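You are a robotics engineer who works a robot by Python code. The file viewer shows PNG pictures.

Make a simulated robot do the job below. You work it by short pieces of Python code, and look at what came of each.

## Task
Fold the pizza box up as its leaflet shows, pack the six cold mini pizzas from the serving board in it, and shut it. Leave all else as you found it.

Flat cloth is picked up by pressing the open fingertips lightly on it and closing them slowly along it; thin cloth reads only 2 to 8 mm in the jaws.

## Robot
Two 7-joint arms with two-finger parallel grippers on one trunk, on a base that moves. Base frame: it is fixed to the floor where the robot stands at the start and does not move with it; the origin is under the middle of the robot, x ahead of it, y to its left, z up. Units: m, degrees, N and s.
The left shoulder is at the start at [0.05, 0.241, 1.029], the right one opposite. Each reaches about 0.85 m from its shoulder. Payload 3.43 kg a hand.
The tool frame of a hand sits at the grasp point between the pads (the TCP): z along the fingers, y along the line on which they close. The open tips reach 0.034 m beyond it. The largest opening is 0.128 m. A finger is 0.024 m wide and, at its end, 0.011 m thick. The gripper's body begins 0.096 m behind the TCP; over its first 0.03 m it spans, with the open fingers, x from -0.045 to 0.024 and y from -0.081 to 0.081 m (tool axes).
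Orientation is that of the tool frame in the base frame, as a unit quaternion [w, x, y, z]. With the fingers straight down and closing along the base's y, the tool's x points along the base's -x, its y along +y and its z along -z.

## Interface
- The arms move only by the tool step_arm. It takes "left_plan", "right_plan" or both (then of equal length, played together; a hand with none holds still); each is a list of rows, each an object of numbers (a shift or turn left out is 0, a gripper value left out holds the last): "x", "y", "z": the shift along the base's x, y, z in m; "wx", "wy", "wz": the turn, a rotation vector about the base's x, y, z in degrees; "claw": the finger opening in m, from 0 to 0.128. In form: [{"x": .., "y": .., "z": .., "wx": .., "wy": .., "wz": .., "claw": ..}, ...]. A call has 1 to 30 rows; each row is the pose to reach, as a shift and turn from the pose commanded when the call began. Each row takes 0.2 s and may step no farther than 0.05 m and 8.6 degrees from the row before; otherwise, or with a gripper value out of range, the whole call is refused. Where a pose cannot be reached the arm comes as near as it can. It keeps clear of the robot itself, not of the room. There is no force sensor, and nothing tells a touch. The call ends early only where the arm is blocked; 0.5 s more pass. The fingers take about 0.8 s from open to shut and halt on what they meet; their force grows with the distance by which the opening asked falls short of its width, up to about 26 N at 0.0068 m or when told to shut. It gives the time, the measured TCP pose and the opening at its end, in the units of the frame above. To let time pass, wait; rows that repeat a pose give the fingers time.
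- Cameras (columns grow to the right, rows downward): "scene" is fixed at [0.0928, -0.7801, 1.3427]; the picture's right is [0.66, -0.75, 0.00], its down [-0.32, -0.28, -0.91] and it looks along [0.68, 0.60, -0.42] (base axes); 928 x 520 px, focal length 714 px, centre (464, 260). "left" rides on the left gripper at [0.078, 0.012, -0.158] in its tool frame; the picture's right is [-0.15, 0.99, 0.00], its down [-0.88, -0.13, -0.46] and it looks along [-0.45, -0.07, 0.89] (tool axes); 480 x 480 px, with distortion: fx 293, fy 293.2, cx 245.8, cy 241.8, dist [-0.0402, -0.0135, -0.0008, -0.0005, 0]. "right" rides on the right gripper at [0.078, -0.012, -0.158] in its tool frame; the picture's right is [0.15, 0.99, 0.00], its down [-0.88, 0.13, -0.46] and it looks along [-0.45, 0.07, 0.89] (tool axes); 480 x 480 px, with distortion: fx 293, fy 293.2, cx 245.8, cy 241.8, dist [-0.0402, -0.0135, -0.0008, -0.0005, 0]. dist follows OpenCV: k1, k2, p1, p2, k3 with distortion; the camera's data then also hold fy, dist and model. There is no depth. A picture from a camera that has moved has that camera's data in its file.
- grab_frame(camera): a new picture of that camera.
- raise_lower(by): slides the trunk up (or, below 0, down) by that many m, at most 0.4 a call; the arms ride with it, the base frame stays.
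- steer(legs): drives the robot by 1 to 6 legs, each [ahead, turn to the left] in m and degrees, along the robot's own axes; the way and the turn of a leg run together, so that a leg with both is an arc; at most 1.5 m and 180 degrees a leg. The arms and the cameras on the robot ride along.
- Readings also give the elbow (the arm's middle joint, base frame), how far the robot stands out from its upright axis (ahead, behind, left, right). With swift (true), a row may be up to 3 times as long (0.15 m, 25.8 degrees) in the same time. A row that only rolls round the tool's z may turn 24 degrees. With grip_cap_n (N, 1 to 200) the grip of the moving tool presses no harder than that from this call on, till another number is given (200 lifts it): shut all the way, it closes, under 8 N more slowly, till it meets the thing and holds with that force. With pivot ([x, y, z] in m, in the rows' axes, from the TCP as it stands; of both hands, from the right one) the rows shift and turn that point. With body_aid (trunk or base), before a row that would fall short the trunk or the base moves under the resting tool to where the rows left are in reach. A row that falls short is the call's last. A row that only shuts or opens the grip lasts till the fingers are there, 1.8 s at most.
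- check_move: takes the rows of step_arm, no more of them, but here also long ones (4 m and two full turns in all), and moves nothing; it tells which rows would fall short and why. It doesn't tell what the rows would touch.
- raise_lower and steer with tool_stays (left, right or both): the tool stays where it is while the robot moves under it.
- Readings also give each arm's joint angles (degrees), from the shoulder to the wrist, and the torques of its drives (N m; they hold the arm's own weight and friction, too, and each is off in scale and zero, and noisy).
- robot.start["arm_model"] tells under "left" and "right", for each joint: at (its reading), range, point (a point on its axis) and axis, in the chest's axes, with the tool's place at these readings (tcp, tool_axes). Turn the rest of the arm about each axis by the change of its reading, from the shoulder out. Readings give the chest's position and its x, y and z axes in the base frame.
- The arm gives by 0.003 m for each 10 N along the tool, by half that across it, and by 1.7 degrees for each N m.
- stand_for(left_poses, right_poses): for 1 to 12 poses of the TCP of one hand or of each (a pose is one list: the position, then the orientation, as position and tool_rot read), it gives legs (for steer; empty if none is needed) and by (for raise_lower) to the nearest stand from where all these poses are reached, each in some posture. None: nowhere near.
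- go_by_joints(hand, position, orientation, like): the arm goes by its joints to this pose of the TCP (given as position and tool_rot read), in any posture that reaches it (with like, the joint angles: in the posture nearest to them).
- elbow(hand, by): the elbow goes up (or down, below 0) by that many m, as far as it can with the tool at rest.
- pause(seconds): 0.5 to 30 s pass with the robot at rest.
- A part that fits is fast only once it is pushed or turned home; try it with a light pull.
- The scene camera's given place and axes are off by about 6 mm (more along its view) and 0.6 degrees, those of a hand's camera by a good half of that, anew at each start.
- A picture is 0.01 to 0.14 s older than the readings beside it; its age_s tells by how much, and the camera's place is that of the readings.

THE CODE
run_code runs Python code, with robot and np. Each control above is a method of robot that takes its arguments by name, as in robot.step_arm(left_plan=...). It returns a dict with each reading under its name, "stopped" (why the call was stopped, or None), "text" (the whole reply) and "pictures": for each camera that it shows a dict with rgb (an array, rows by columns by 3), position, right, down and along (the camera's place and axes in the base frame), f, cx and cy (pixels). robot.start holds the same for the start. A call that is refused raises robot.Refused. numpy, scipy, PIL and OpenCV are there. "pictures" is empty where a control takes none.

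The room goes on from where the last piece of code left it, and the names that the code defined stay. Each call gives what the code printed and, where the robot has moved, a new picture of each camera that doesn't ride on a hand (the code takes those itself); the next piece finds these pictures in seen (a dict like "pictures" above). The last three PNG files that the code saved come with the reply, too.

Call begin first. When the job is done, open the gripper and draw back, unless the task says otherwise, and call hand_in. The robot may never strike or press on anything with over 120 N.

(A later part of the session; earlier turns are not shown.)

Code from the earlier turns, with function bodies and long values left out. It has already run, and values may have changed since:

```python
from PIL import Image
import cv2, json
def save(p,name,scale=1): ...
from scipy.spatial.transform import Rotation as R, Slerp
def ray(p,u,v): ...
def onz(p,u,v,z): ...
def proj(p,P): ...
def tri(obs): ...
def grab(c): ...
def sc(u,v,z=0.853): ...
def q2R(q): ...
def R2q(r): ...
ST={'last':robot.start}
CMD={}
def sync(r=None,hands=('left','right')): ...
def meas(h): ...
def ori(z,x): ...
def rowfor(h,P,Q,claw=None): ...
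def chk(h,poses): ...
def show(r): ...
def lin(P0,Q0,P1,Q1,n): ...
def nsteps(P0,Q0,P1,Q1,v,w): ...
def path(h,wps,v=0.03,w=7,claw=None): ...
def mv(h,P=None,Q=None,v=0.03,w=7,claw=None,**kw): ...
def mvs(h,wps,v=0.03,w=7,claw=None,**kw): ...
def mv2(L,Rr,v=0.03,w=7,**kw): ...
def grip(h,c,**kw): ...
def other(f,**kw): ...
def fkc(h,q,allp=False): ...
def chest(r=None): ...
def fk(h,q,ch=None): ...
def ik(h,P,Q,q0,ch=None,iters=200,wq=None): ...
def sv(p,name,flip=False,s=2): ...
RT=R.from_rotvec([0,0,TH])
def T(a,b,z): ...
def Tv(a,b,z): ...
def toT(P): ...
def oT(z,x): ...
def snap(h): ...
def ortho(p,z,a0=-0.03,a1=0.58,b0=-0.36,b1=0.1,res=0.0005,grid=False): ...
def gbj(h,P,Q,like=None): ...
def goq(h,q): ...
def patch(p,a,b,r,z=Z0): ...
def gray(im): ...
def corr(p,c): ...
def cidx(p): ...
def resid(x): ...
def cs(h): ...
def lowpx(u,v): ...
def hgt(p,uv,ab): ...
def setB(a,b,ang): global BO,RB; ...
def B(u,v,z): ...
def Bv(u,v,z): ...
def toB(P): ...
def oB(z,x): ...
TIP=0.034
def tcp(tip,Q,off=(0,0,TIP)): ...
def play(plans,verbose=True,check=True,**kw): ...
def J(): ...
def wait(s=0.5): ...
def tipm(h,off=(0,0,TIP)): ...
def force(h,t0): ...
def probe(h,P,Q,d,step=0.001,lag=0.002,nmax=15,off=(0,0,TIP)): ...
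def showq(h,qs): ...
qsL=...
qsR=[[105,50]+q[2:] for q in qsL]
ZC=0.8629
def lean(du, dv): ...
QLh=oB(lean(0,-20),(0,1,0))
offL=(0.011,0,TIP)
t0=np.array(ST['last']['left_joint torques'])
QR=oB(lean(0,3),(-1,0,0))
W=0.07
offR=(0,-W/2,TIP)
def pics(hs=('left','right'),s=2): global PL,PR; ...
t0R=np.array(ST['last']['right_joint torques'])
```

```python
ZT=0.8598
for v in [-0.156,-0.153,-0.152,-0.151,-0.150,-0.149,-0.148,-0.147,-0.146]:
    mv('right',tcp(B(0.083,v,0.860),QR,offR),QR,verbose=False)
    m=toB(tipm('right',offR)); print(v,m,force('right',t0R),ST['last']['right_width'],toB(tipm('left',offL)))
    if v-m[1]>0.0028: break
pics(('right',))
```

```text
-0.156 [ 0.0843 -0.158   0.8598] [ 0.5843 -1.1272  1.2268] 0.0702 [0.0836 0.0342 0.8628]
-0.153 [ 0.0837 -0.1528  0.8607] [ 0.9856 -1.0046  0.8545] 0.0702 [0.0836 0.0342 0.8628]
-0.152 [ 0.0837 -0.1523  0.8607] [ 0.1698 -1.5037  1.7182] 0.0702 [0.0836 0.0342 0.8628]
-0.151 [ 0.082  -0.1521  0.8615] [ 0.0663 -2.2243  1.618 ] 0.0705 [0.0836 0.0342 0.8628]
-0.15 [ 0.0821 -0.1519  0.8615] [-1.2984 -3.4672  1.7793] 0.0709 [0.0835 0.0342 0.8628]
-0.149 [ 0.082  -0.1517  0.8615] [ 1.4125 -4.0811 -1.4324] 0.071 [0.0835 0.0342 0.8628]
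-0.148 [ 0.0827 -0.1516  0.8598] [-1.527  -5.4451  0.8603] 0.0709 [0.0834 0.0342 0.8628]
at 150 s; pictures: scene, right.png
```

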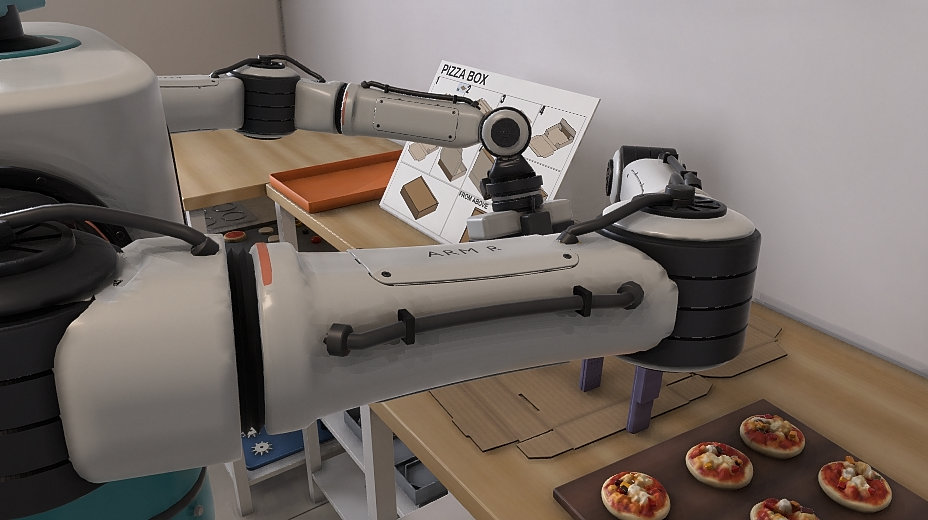

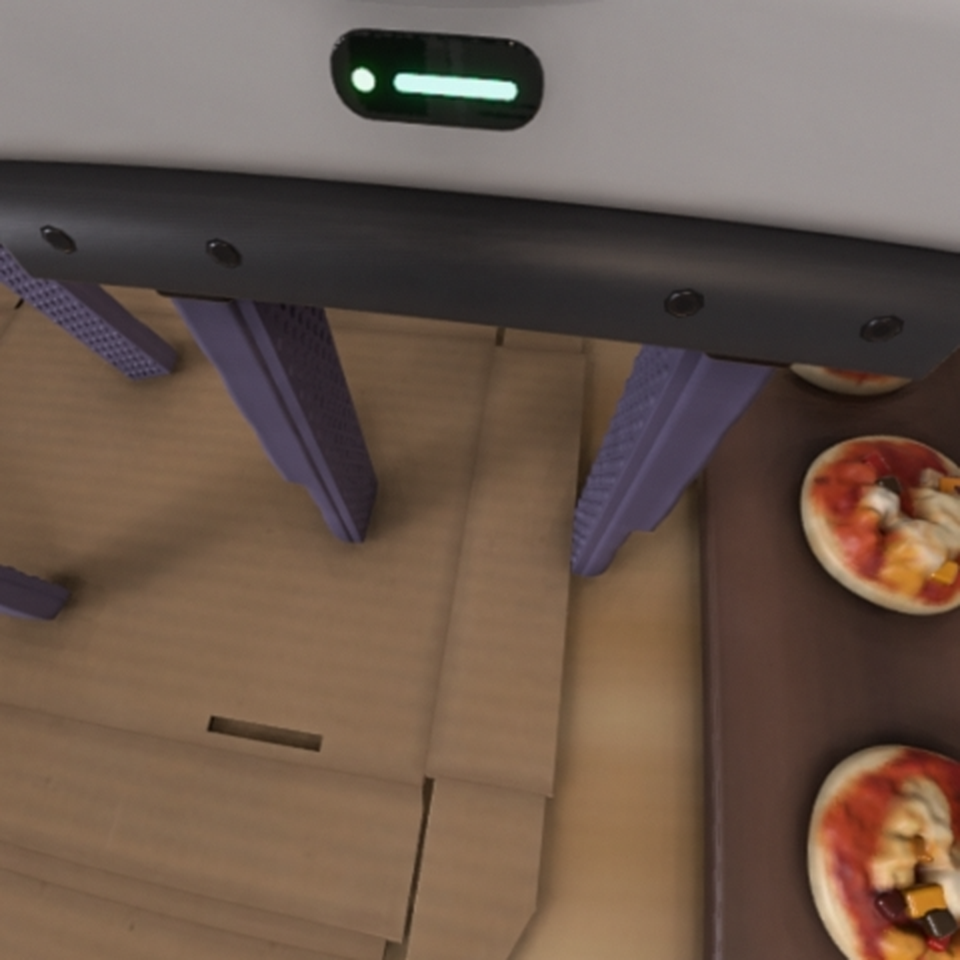

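```python
def arcR(th,r=0.034): 
    t=np.radians(th); return B(0.083,-0.114-r*np.cos(t),0.860+r*np.sin(t))
play({'right':[(tcp(arcR(th),QR,offR),QR,None) for th in np.arange(3,36,3)]})
print(toB(tipm('right',offR)),force('right',t0R))
pics(('right',))
```

```text
t=152.0 | l [ 0.7462 -0.3311  0.8985] w=0.0903 err=[ 0.2 -1.   5.9] 0.2deg | r [ 0.6961 -0.4676  0.9153] w=0.0703 err=[-0.8 -0.3  1. ] 0.2deg
[ 0.0824 -0.143   0.8794] [ 0.6811 -0.1648 -0.3607]
at 152 s; pictures: scene, right.png
```

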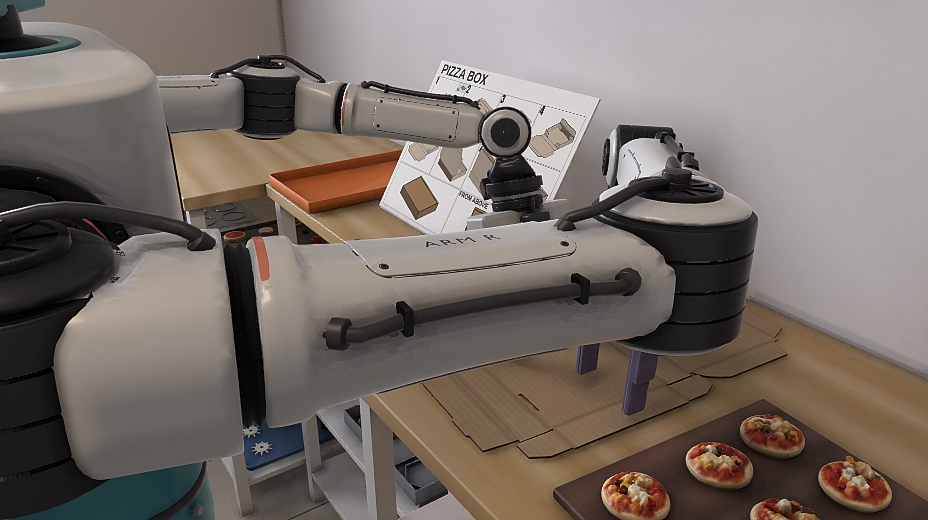

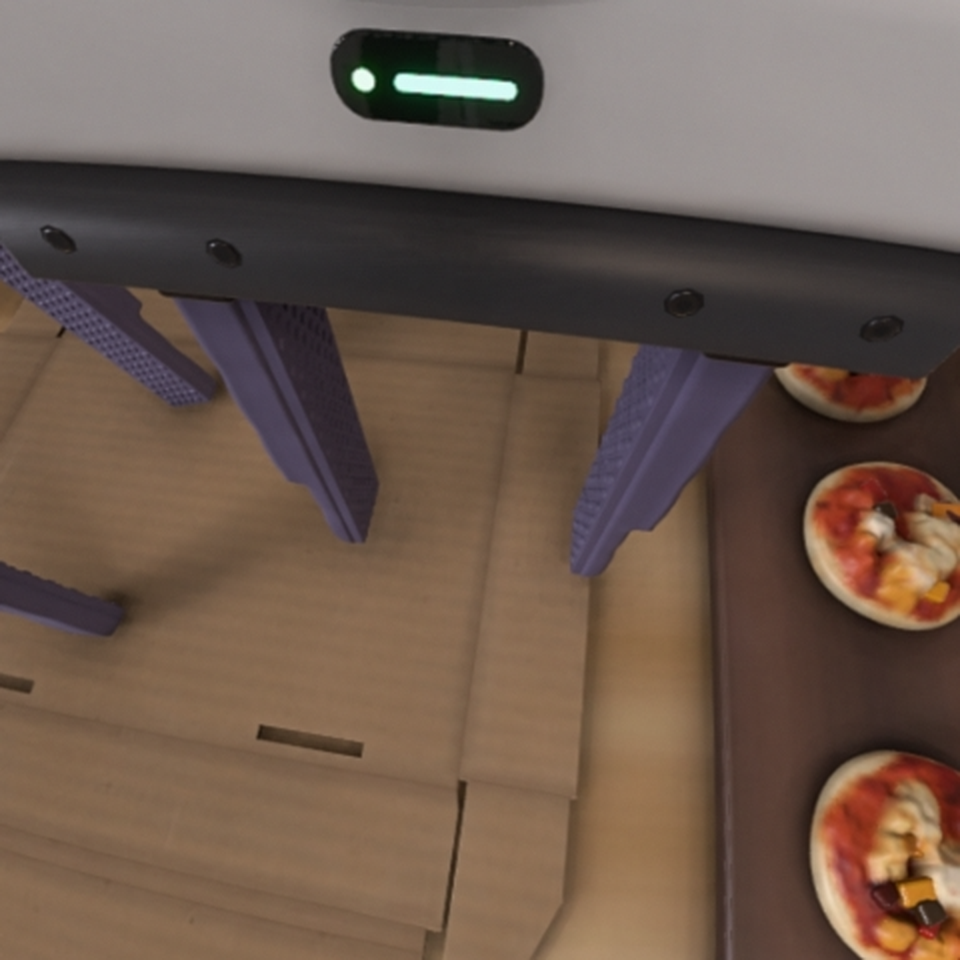

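```python
def crop(p,P,r=60,s=4,flip=True):
    u,v=proj(p,P)[0]; M=np.array([[s,0,-(u-r)*s],[0,s,-(v-r)*s]],float)
    im=cv2.warpAffine(p['rgb'],M,(2*r*s,2*r*s),flags=cv2.INTER_CUBIC)
    return im[::-1,::-1] if (flip and 'hand' in p) else im
def sheet(ims,name,n=4):
    ims=list(ims)
    while len(ims)%n: ims.append(np.zeros_like(ims[0]))
    Image.fromarray(np.vstack([np.hstack(ims[i:i+n]) for i in range(0,len(ims),n)])).save(name)
mvs('right',[(tcp(B(0.083,-0.157,0.875),QR,offR),QR),(tcp(B(0.083,-0.157,0.860),QR,offR),QR)],v=0.01,verbose=False)
ims=[]
for v,z in [(-0.152,0.8595),(-0.146,0.8595),(-0.146,0.861),(-0.146,0.8625),(-0.146,0.864),(-0.146,0.866),(-0.1455,0.868),(-0.145,0.871)]:
    mv('right',tcp(B(0.083,v,z),QR,offR),QR,verbose=False,v=0.003)
    m=toB(tipm('right',offR)); print(v,z,m,force('right',t0R),ST['last']['right_width'],toB(tipm('left',offL)))
    ims.append(crop(cs('scene'),B(0.04,-0.14,0.865),r=70,s=3))
sheet(ims,'seq.png')
```

```text
-0.152 0.8595 [ 0.0827 -0.1523  0.86  ] [-0.654  -2.1073  4.2276] 0.0699 [0.0836 0.0342 0.8628]
-0.146 0.8595 [ 0.0834 -0.1518  0.8608] [-2.4249 -7.0891  3.2842] 0.0716 [0.0836 0.0341 0.8628]
-0.146 0.861 [ 0.0834 -0.1518  0.8608] [-0.0633 -6.5712 -0.9522] 0.0715 [0.0836 0.0342 0.8628]
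-0.146 0.8625 [ 0.0835 -0.1516  0.8609] [-1.9405 -7.6681 -1.1318] 0.0716 [0.0836 0.0342 0.8628]
-0.146 0.864 [ 0.083  -0.1522  0.8617] [ 0.2604 -6.4488 -2.4732] 0.0715 [0.0837 0.0345 0.8628]
-0.146 0.866 [ 0.084  -0.1496  0.8638] [ 0.0191 -6.4896 -1.5748] 0.0711 [0.0837 0.0347 0.8628]
-0.1455 0.868 [ 0.0827 -0.1521  0.8651] [ 0.7799 -6.11   -3.3565] 0.0714 [0.0837 0.0349 0.8628]
-0.145 0.871 [ 0.0831 -0.1499  0.8685] [ 0.8244 -5.947  -4.1525] 0.0714 [0.0838 0.0351 0.8628]
at 158 s; pictures: scene, seq.png
```

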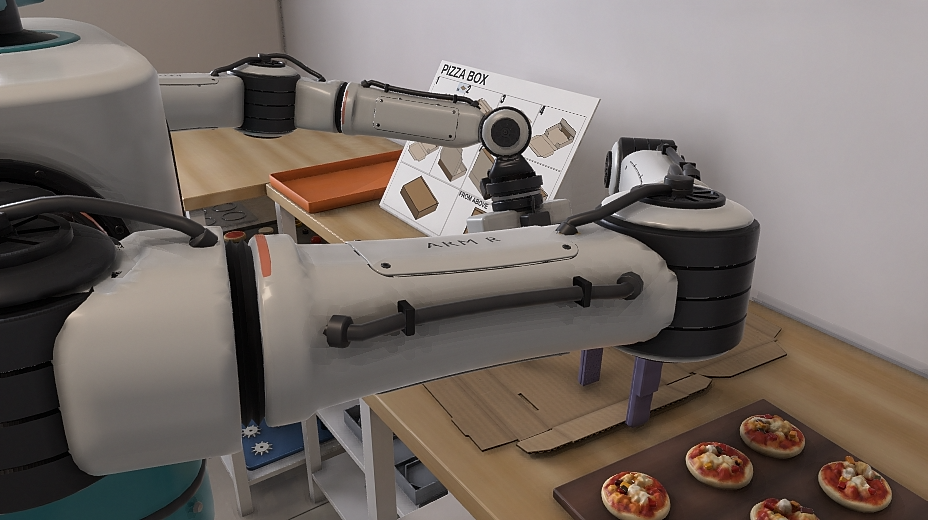

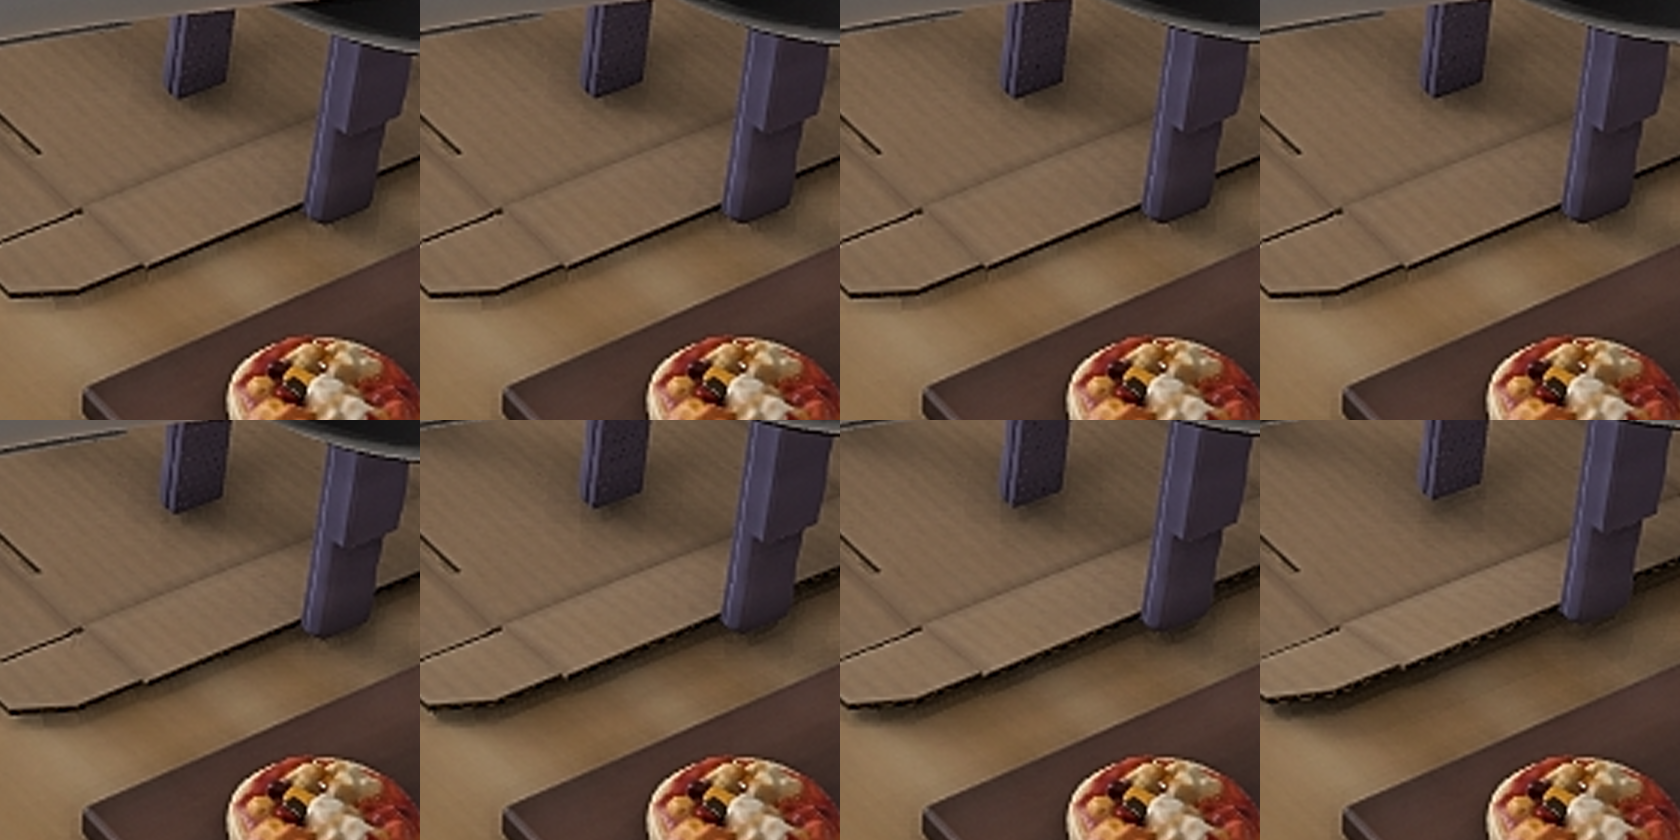

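```python
mv('left',tcp(B(0.083,0.035,ZC-0.011),QLh,offL),QLh,v=0.006,verbose=False)
ims=[]
for v,z in [(-0.143,0.875),(-0.140,0.879),(-0.136,0.882),(-0.130,0.884)]:
    mv('right',tcp(B(0.083,v,z),QR,offR),QR,verbose=False,v=0.003)
    m=toB(tipm('right',offR)); print(v,z,m,force('right',t0R),ST['last']['right_width'],toB(tipm('left',offL)),force('left',t0))
    ims.append(crop(cs('scene'),B(0.04,-0.14,0.865),r=70,s=3))
sheet(ims,'seq.png'); pics(('right',))
```

```text
-0.143 0.875 [ 0.0825 -0.1477  0.8722] [ 0.0094 -8.625  -3.8657] 0.0716 [0.0826 0.036  0.8637] [-1.9582  5.4336 18.5251]
-0.14 0.879 [ 0.083  -0.1464  0.8782] [-0.6338 -8.8308 -3.7396] 0.072 [0.0826 0.036  0.8637] [-1.7875  4.8089 17.9747]
-0.136 0.882 [ 0.0832 -0.1444  0.8811] [ -3.4622 -11.0461   0.0682] 0.0722 [0.0827 0.0361 0.8637] [-1.0834  5.8576 18.1461]
-0.13 0.884 [ 0.081  -0.1295  0.8837] [0.8683 0.5485 0.0962] 0.0701 [0.0827 0.0363 0.8637] [-0.8989  3.743  17.2736]
at 163 s; pictures: scene, seq.png, right.png
```

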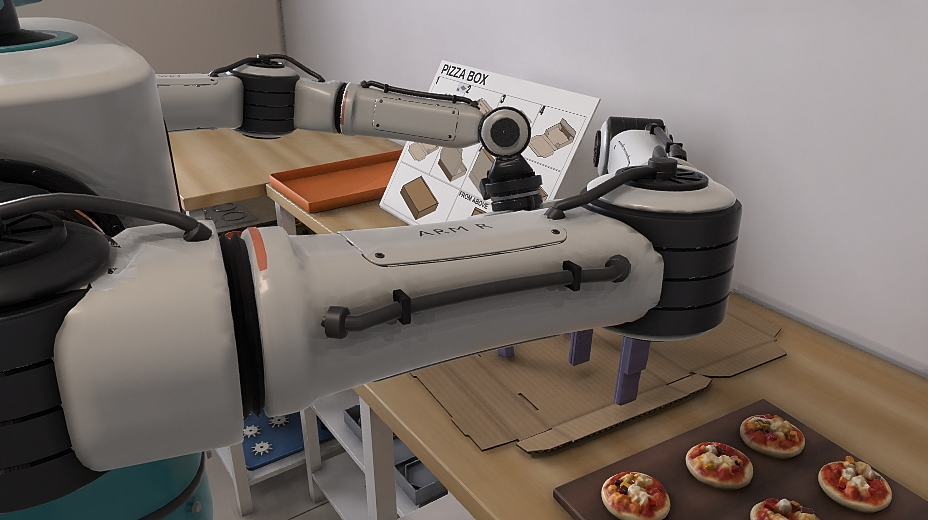

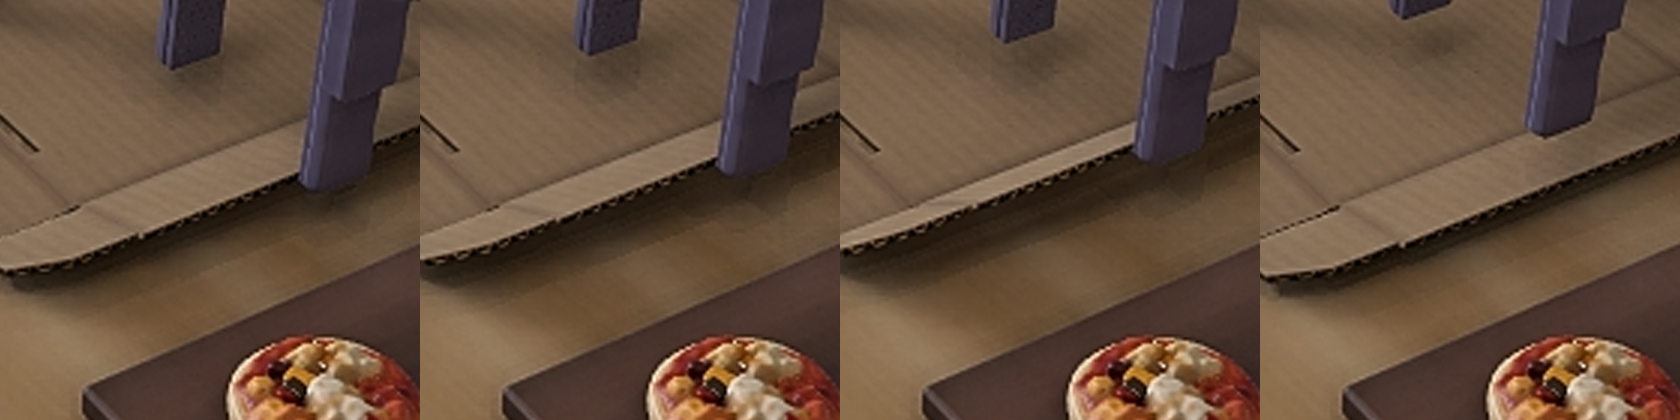

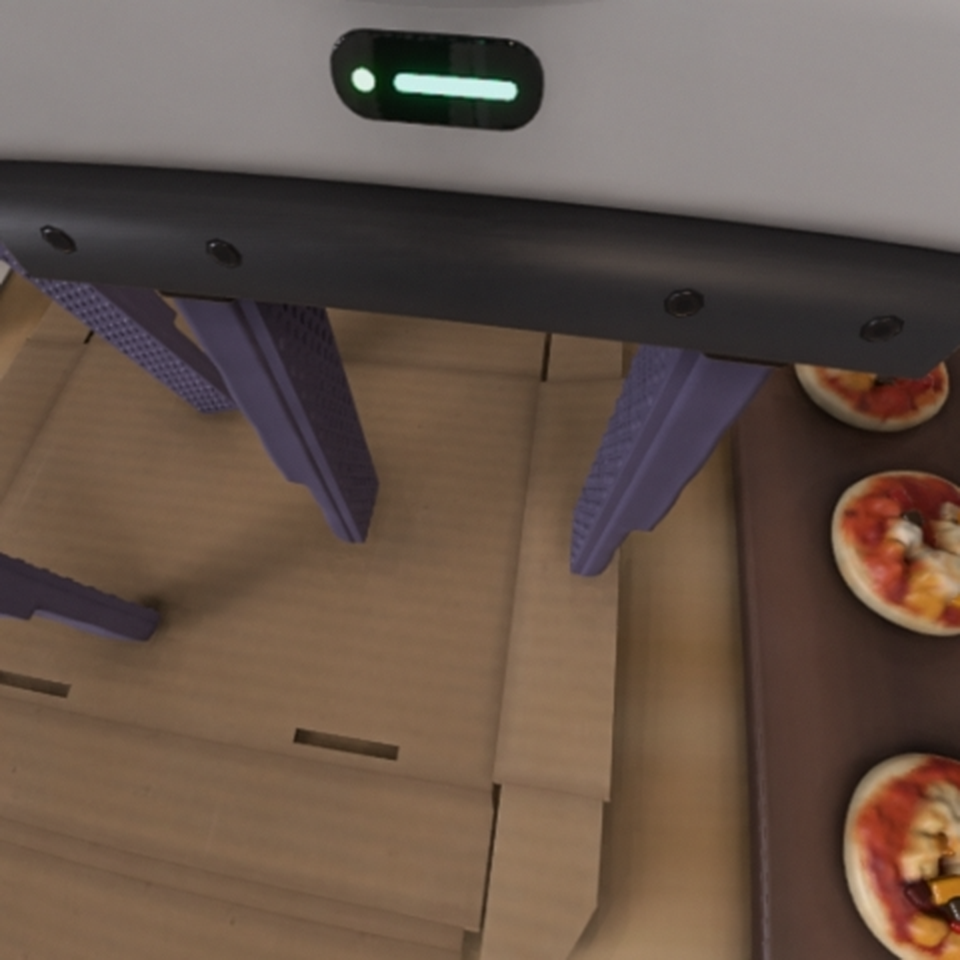

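```python
HV=0.114; HZ=0.8614
def wallpt(side,th,r,u=0.083,out=0.0015):
    t=np.radians(th); return B(u,side*(HV+r*np.cos(t)+out*np.sin(t)),HZ+r*np.sin(t)-out*np.cos(t))
QR=oB(lean(0,15),(-1,0,0)); W=0.05; offR=(0,-W/2,TIP)
mvs('right',[(tcp(B(0.083,-0.16,0.885),QR,offR),QR),(tcp(B(0.083,-0.157,0.8635),QR,offR),QR)],v=0.01,claw=W)
ims=[]
zt=QR.apply([0,0,1])
def foldpt(side,th,zt,u=0.083):
    if th<=70: 
        P=wallpt(side,th,0.035,u)+0.008*zt
        P[2]=max(P[2],0.863); return P
    return wallpt(side,th,0.028,u)
for ths in [(15,20,25),(30,35,40,45),(50,55,60,65,70),(75,80,85,90,95)]:
    play({'right':[(tcp(foldpt(-1,th,zt),QR,offR),QR,None) for th in ths]},verbose=False)
    m=toB(tipm('right',offR)); print(ths[-1],toB(foldpt(-1,ths[-1],zt)),m,force('right',t0R),ST['last']['right_width'],toB(tipm('left',offL)),force('left',t0))
    ims.append(crop(cs('scene'),B(0.04,-0.14,0.875),r=70,s=3))
sheet(ims,'seq.png'); pics(('right',))
```

```text
t=164.6 | l [ 0.7461 -0.3289  0.8994] w=0.0904 err=[ 0.1  1.2 11.8] 0.0deg | r [ 0.6867 -0.4981  0.9025] w=0.0502 err=[ 0.7 -0.4 -0.3] 0.2deg
25 [ 0.083  -0.1443  0.8671] [ 0.0826 -0.1487  0.8647] [-0.388  -4.4972 -1.4723] 0.0508 [0.0827 0.0363 0.8637] [ 0.052   4.6319 17.678 ]
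45 [ 0.083  -0.1377  0.8774] [ 0.0816 -0.1419  0.8756] [-1.7747 -7.3746 -1.5138] 0.0513 [0.0827 0.0363 0.8637] [-0.728   5.0054 18.2321]
70 [ 0.083  -0.1253  0.886 ] [ 0.0843 -0.1316  0.8874] [-3.7721 -7.5064  2.979 ] 0.0513 [0.0828 0.0363 0.8637] [ 0.0883  3.9155 16.7707]
95 [ 0.083  -0.1131  0.8894] [ 0.0831 -0.1171  0.8914] [-1.7671 -6.4301  2.4444] 0.0514 [0.0828 0.0364 0.8637] [-1.0351  4.7577 17.3775]
at 170 s; pictures: scene, seq.png, right.png
```

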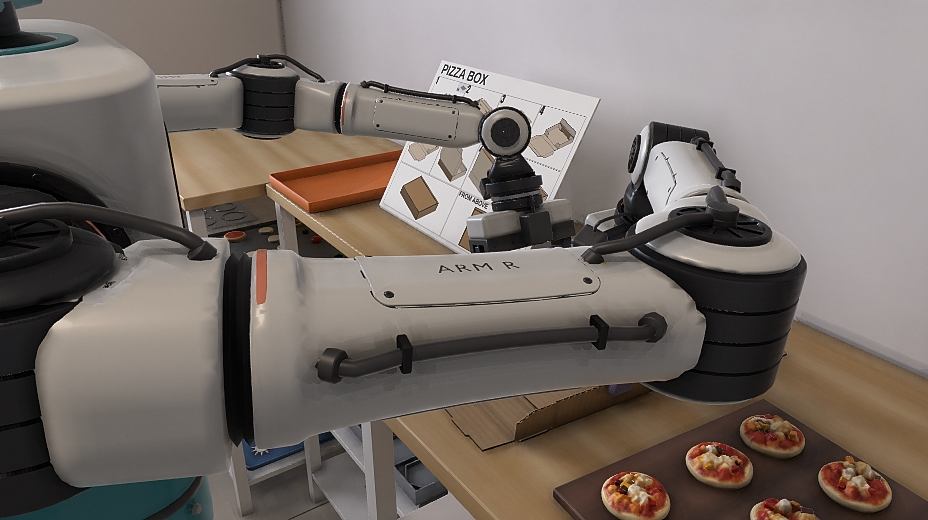

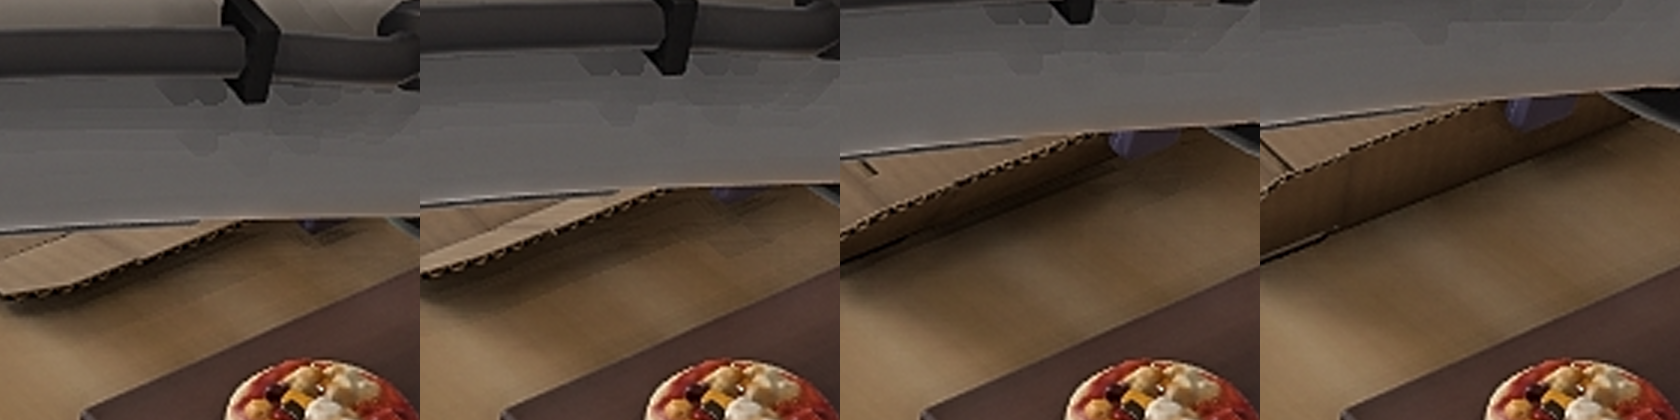

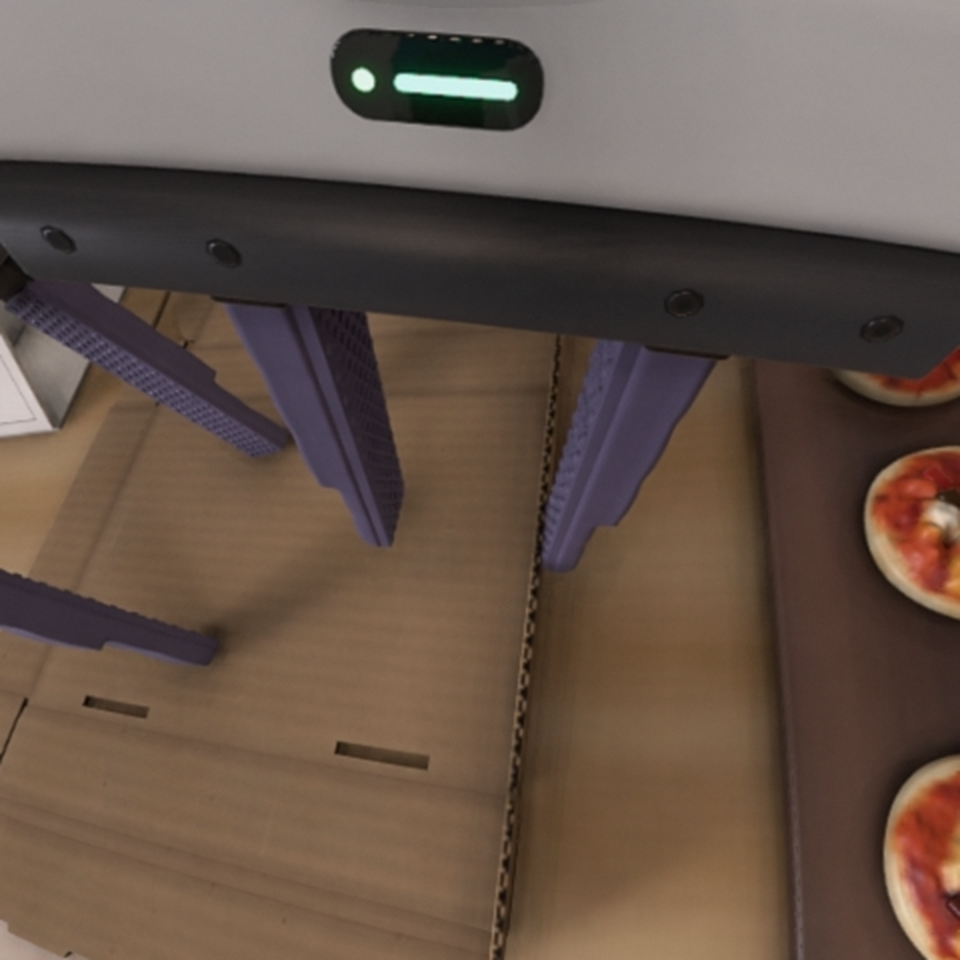

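```python
ANG=dict(sR=0,sL=0,eFR=0,eFL=0,eBR=0,eBL=0,fw=0,st=0,iw=0,bw=0,lid=0,fR=0,fL=0,tk=0)
def hinge(p,ax,deg):
    M=np.eye(4); Rm=R.from_rotvec(np.array(ax,float)*np.radians(deg)).as_matrix(); p=np.array(p,float)
    M[:3,:3]=Rm; M[:3,3]=p-Rm@p; return M
def frames(A):
    F={'base':np.eye(4)}; z=HZ
    for s,n in ((-1,'R'),(1,'L')):
        F['s'+n]=hinge((0,s*0.114,z),(s,0,0),A['s'+n])
        F['eF'+n]=F['s'+n]@hinge((0.003,0,z),(0,1,0),A['eF'+n])
        F['eB'+n]=F['s'+n]@hinge((0.164,0,z),(0,-1,0),A['eB'+n])
    F['fw']=hinge((0,0,z),(0,1,0),A['fw'])
    F['st']=F['fw']@hinge((-0.0385,0,z),(0,1,0),A['st'])
    F['iw']=F['st']@hinge((-0.045,0,z),(0,1,0),A['iw'])
    F['bw']=hinge((0.166,0,z),(0,-1,0),A['bw'])
    F['lid']=F['bw']@hinge((0.2057,0,z),(0,-1,0),A['lid'])
    for s,n in ((-1,'R'),(1,'L')): F['f'+n]=F['lid']@hinge((0,s*0.108,z),(s,0,0),A['f'+n])
    F['tk']=F['lid']@hinge((0.363,0,z),(0,-1,0),A['tk'])
    return F
POLY={'base':[(0,-.114),(.166,-.114),(.166,.114),(0,.114)],'fw':[(0,-.113),(0,.113),(-.0385,.113),(-.0385,-.113)],'st':[(-.0385,-.11),(-.0385,.11),(-.045,.11),(-.045,-.11)],
 'iw':[(-.045,-.1095),(-.045,.1095),(-.078,.1095),(-.078,.079),(-.081,.079),(-.081,.046),(-.078,.046),(-.078,-.046),(-.081,-.046),(-.081,-.079),(-.078,-.079),(-.078,-.1095)],
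 'bw':[(.166,-.113),(.166,.113),(.2057,.113),(.2057,-.113)],'lid':[(.2057,-.108),(.2057,.108),(.363,.108),(.363,-.108)],'tk':[(.363,-.104),(.363,.104),(.393,.092),(.393,-.092)]}
for s,n in ((-1,'R'),(1,'L')):
    POLY['s'+n]=[(.003,s*.114),(.164,s*.114),(.164,s*.151),(.003,s*.151)]
    POLY['eF'+n]=[(.003,s*.1167),(.003,s*.149),(-.025,s*.149),(-.044,s*.14),(-.044,s*.1167)]
    POLY['eB'+n]=[(.164,s*.1167),(.164,s*.149),(.193,s*.149),(.212,s*.14),(.212,s*.1167)]
    POLY['f'+n]=[(.21,s*.108),(.222,s*.124),(.244,s*.139),(.345,s*.139),(.357,s*.108)]
def mp(n,u,v,dz=0.0,A=None):
    X=frames(A or ANG)[n]@np.array([u,v,HZ+dz,1]); return B(*X[:3])
def overlay(p,name=None,A=None,only=None,s=3,box=None):
    A=A or ANG; F=frames(A)
    im=cv2.resize(p['rgb'],None,fx=s,fy=s,interpolation=cv2.INTER_CUBIC)
    def line(P0,P1,col):
        P=P0+np.linspace(0,1,14)[:,None]*(P1-P0); d=P-p['position']; ok=(d@p['along'])/np.linalg.norm(d,axis=1)>0.6
        uv=(proj(p,P)+0.5)*s-0.5
        for k in range(13):
            if ok[k] and ok[k+1] and k%2==0: cv2.line(im,tuple(int(x) for x in np.round(uv[k]*16)),tuple(int(x) for x in np.round(uv[k+1]*16)),col,1,cv2.LINE_AA,4)
    for n,pl in POLY.items():
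        if only and n not in only: continue
        X=[B(*(F[n]@np.array([u,v,HZ+0.0015,1]))[:3]) for u,v in pl]
        for a,b in zip(X,X[1:]+X[:1]): line(a,b,(0,255,255))
    for sg in (-1,1):
        X=[B(u,sg*v,ZC) for u,v in [(.0045,.0445),(.0095,.0445),(.0095,.081),(.0045,.081)]]
        for a,b in zip(X,X[1:]+X[:1]): line(a,b,(0,255,0))
    if 'hand' in p: im=im[::-1,::-1]
    if box is None and 'hand' in p: box=(0,130,480,480)
    if box: im=im[box[1]*s:box[3]*s,box[0]*s:box[2]*s]
    if name: Image.fromarray(im).save(name)
    return im
for ths in [(100,105,110,115,119)]:
    play({'right':[(tcp(foldpt(-1,th,zt),QR,offR),QR,None) for th in ths]},verbose=False)
    m=toB(tipm('right',offR)); print(ths[-1],toB(foldpt(-1,ths[-1],zt)),m,force('right',t0R),ST['last']['right_width'])
p1=cs('right')
mv('right',tcp(B(0.083,-0.135,0.89),QR,offR),QR,v=0.006); wait(1)
p2=cs('right')
overlay(p1,'a.png',dict(ANG,sR=110)); overlay(p2,'b.png',dict(ANG,sR=90))
```

```text
119 [ 0.083  -0.1017  0.8866] [ 0.0827 -0.105   0.8895] [-1.0444 -4.6432  5.7204] 0.0507
t=172.7 | l [ 0.7462 -0.3289  0.8994] w=0.0904 err=[ 0.2  1.2 11.8] 0.0deg | r [ 0.6934 -0.4777  0.9288] w=0.0500 err=[ 0.  -0.7 -0.5] 0.2deg
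at 174 s; pictures: scene, a.png, b.png
```

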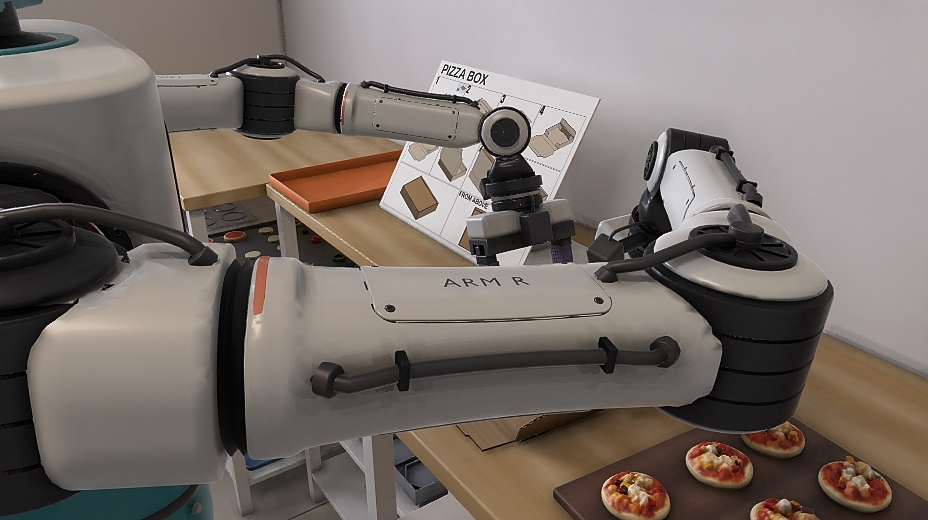

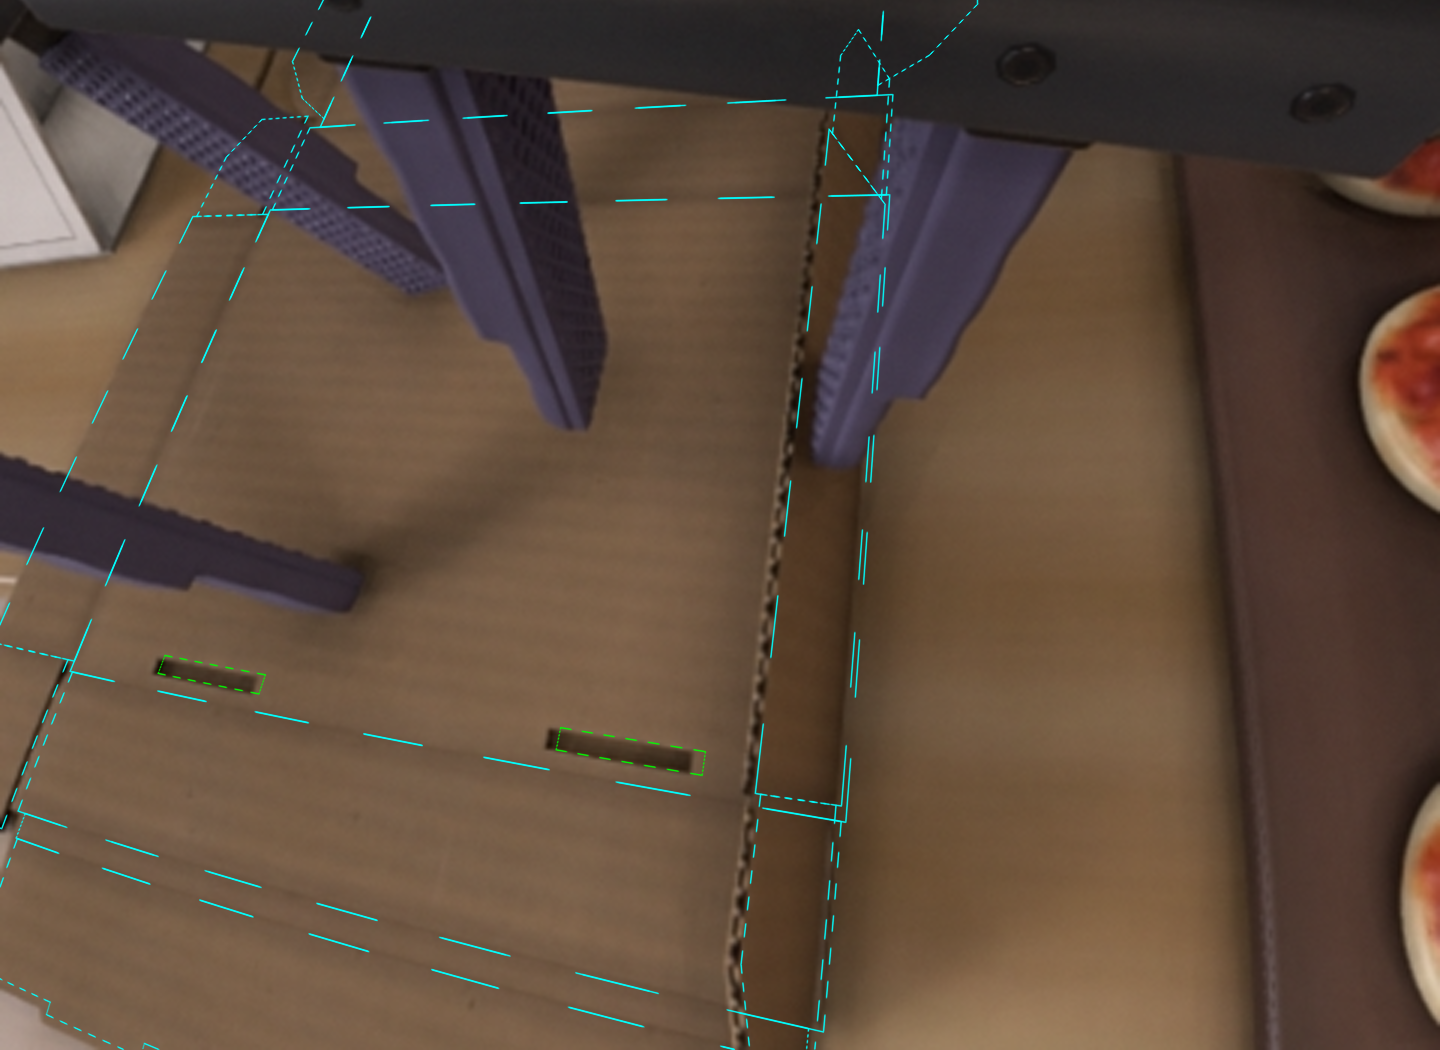

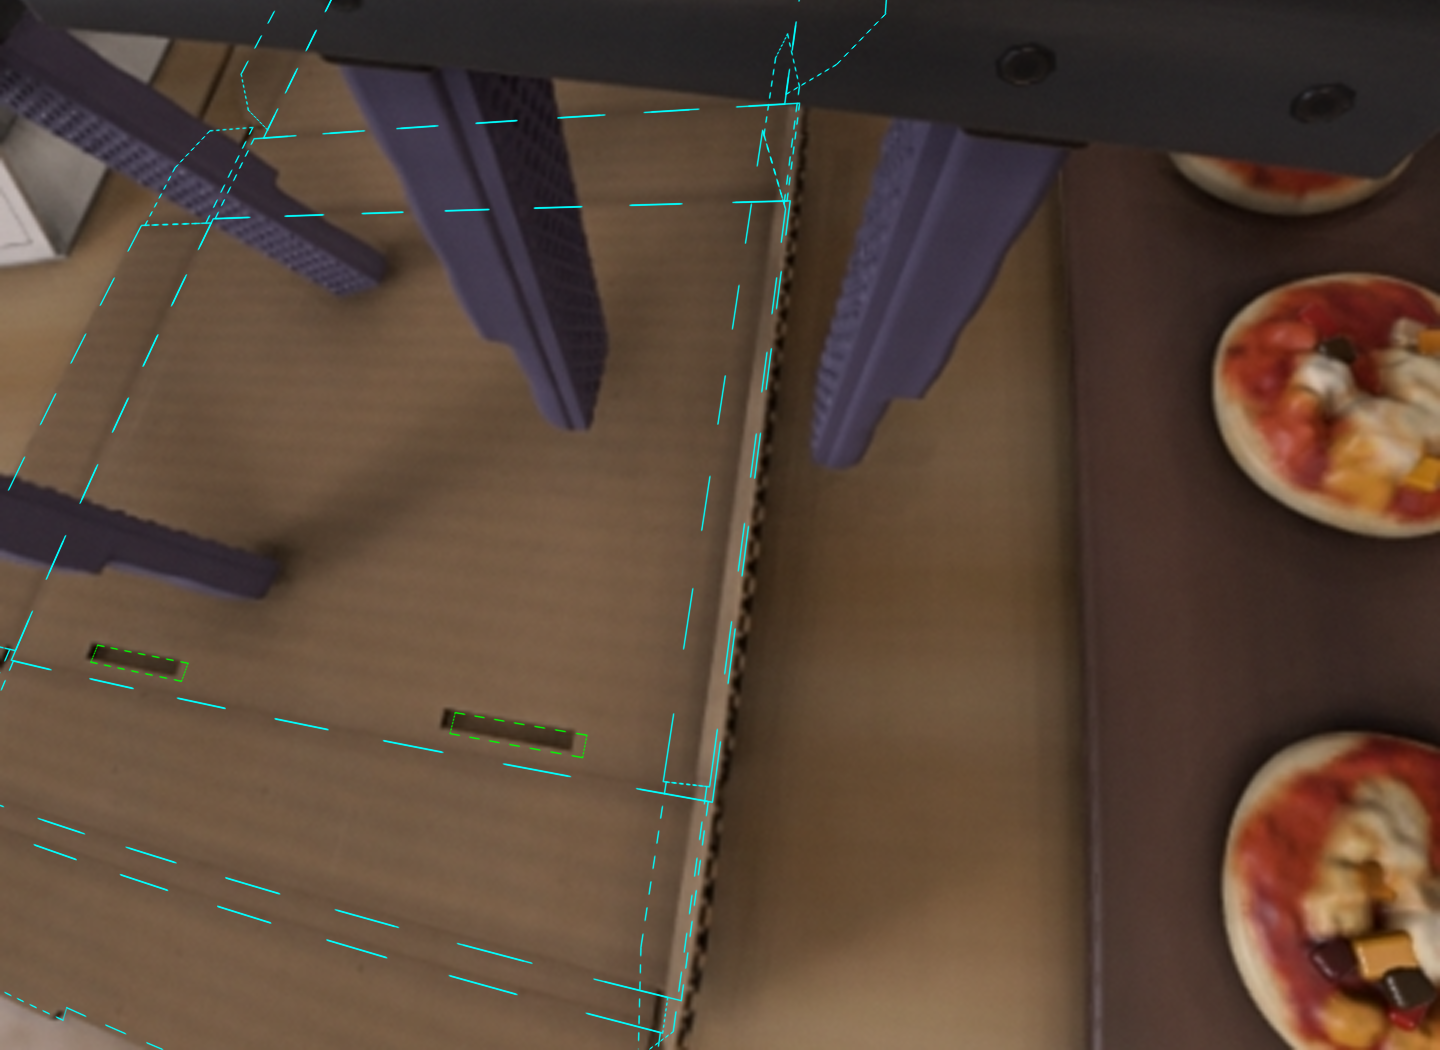

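```python
def orthoB(p,z,u0,u1,v0,v1,res=0.0005):
    U=np.arange(u1,u0-1e-9,-res);V=np.arange(v1,v0-1e-9,-res)
    uu,vv=np.meshgrid(U,V,indexing='ij')
    P=BO+RB.apply(np.stack([uu.ravel(),vv.ravel(),np.full(uu.size,z)],1))
    uv=proj(p,P).astype(np.float32)
    d=P-np.array(p['position']); bad=(d@np.array(p['along']))/np.linalg.norm(d,axis=1)<0.6; uv[bad]=-100
    return cv2.remap(p['rgb'],uv[:,0].reshape(uu.shape),uv[:,1].reshape(uu.shape),cv2.INTER_CUBIC)
def getB():
    o=toT(BO); return o[0],o[1],np.degrees((RT.inv()*RB).as_rotvec()[2])
def refit(pairs,apply=True):
    # pairs: (model uv, seen uv in current B frame)
    M=np.array([a for a,b in pairs]);S=np.array([b for a,b in pairs])
    mc,sc_=M.mean(0),S.mean(0); th=0
    if len(M)>1:
        H=(M-mc).T@(S-sc_); th=np.arctan2(H[0,1]-H[1,0],H[0,0]+H[1,1])
    Rm=np.array([[np.cos(th),-np.sin(th)],[np.sin(th),np.cos(th)]]); t=sc_-Rm@mc
    print('shift mm',t*1000,'turn %.2f'%np.degrees(th),'resid',np.abs(M@Rm.T+t-S).max()*1000)
    if apply:
        o=toT(B(t[0],t[1],0)); setB(o[0],o[1],getB()[2]+np.degrees(th)); print('B',np.round(getB(),4))
def locate(p,rng=0.012,apply=True):
    pairs=[]
    t=np.zeros((41,105),np.float32); t[15:26,16:89]=-1; t=cv2.GaussianBlur(t,(0,0),1.2)
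    for sg in (-1,1):
        c=(0.007,sg*0.0628)
        im=orthoB(p,ZC,c[0]-0.01-rng,c[0]+0.01+rng,c[1]-0.026-rng,c[1]+0.026+rng)
        m=cv2.matchTemplate(cv2.cvtColor(im,cv2.COLOR_RGB2GRAY).astype(np.float32),t,cv2.TM_CCOEFF_NORMED)
        _,mx,_,(x,y)=cv2.minMaxLoc(m); print('slot',sg,round(mx,2),end=' ')
        if mx>0.7: pairs.append((c,(c[0]+rng-y*0.0005,c[1]+rng-x*0.0005)))
    if pairs: refit(pairs,apply)
def opx(x,y,s=3,box=(0,130)): # overlay pixel -> raw pixel of a hand picture
    return (479-((x+0.5)/s-0.5+box[0]),479-((y+0.5)/s-0.5+box[1]))
def fitang(p,n,key,pts,edge,A=None,rng=(-20,200),dz=0.0,raw=False):
    """pts: overlay pixels lying on the model edge ((u,v),(u,v)) of panel n"""
    A=dict(A or ANG); best=[]
    for th in np.arange(rng[0],rng[1],0.5):
        A[key]=th; a=mp(n,*edge[0],dz,A); b=mp(n,*edge[1],dz,A); e=0
        for pt in pts:
            o,d=ray(p,*(pt if raw else opx(*pt)))
            if np.linalg.norm(b-a)<1e-6: e+=np.linalg.norm(np.cross(a-o,d))**2
            else:
                nn=np.cross(d,b-a); e+=((a-o)@nn/np.linalg.norm(nn))**2
        best.append((np.sqrt(e/len(pts)),th))
    E=np.array(best); mins=[(round(E[i,1],1),round(E[i,0]*1000,1)) for i in range(1,len(E)-1) if E[i,0]<=E[i-1,0] and E[i,0]<E[i+1,0]]
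    print(key,[(float(a),float(b)) for a,b in mins]); return mins
locate(p2)
eR=((0.003,-0.151),(0.164,-0.151))
fitang(p1,'sR','sR',[(805,320),(753,740)],eR); fitang(p2,'sR','sR',[(782,320),(730,740)],eR)
mv('right',tcp(wallpt(-1,62,0.028),QR,offR),QR,v=0.006,verbose=False)
play({'right':[(tcp(wallpt(-1,th,0.028),QR,offR),QR,None) for th in np.arange(68,141,6)]},verbose=False)
print(toB(tipm('right',offR)),force('right',t0R))
p1=cs('right')
play({'right':[(tcp(wallpt(-1,th,0.028),QR,offR),QR,None) for th in np.arange(130,59,-10)]},verbose=False); wait(1)
p2=cs('right')
overlay(p1,'a.png',dict(ANG,sR=135)); overlay(p2,'b.png',dict(ANG,sR=90))
```

```text
slot -1 0.87 slot 1 0.87 shift mm [0.5  3.25] turn 0.00 resid 0.2500000000000002
B [ 0.1334 -0.1257 -5.    ]
sR [(108.5, 0.4)]
sR [(69.0, 0.1)]
[ 0.0836 -0.0986  0.883 ] [-3.5892 -7.3663  3.3314]
at 180 s; pictures: scene, a.png, b.png
```

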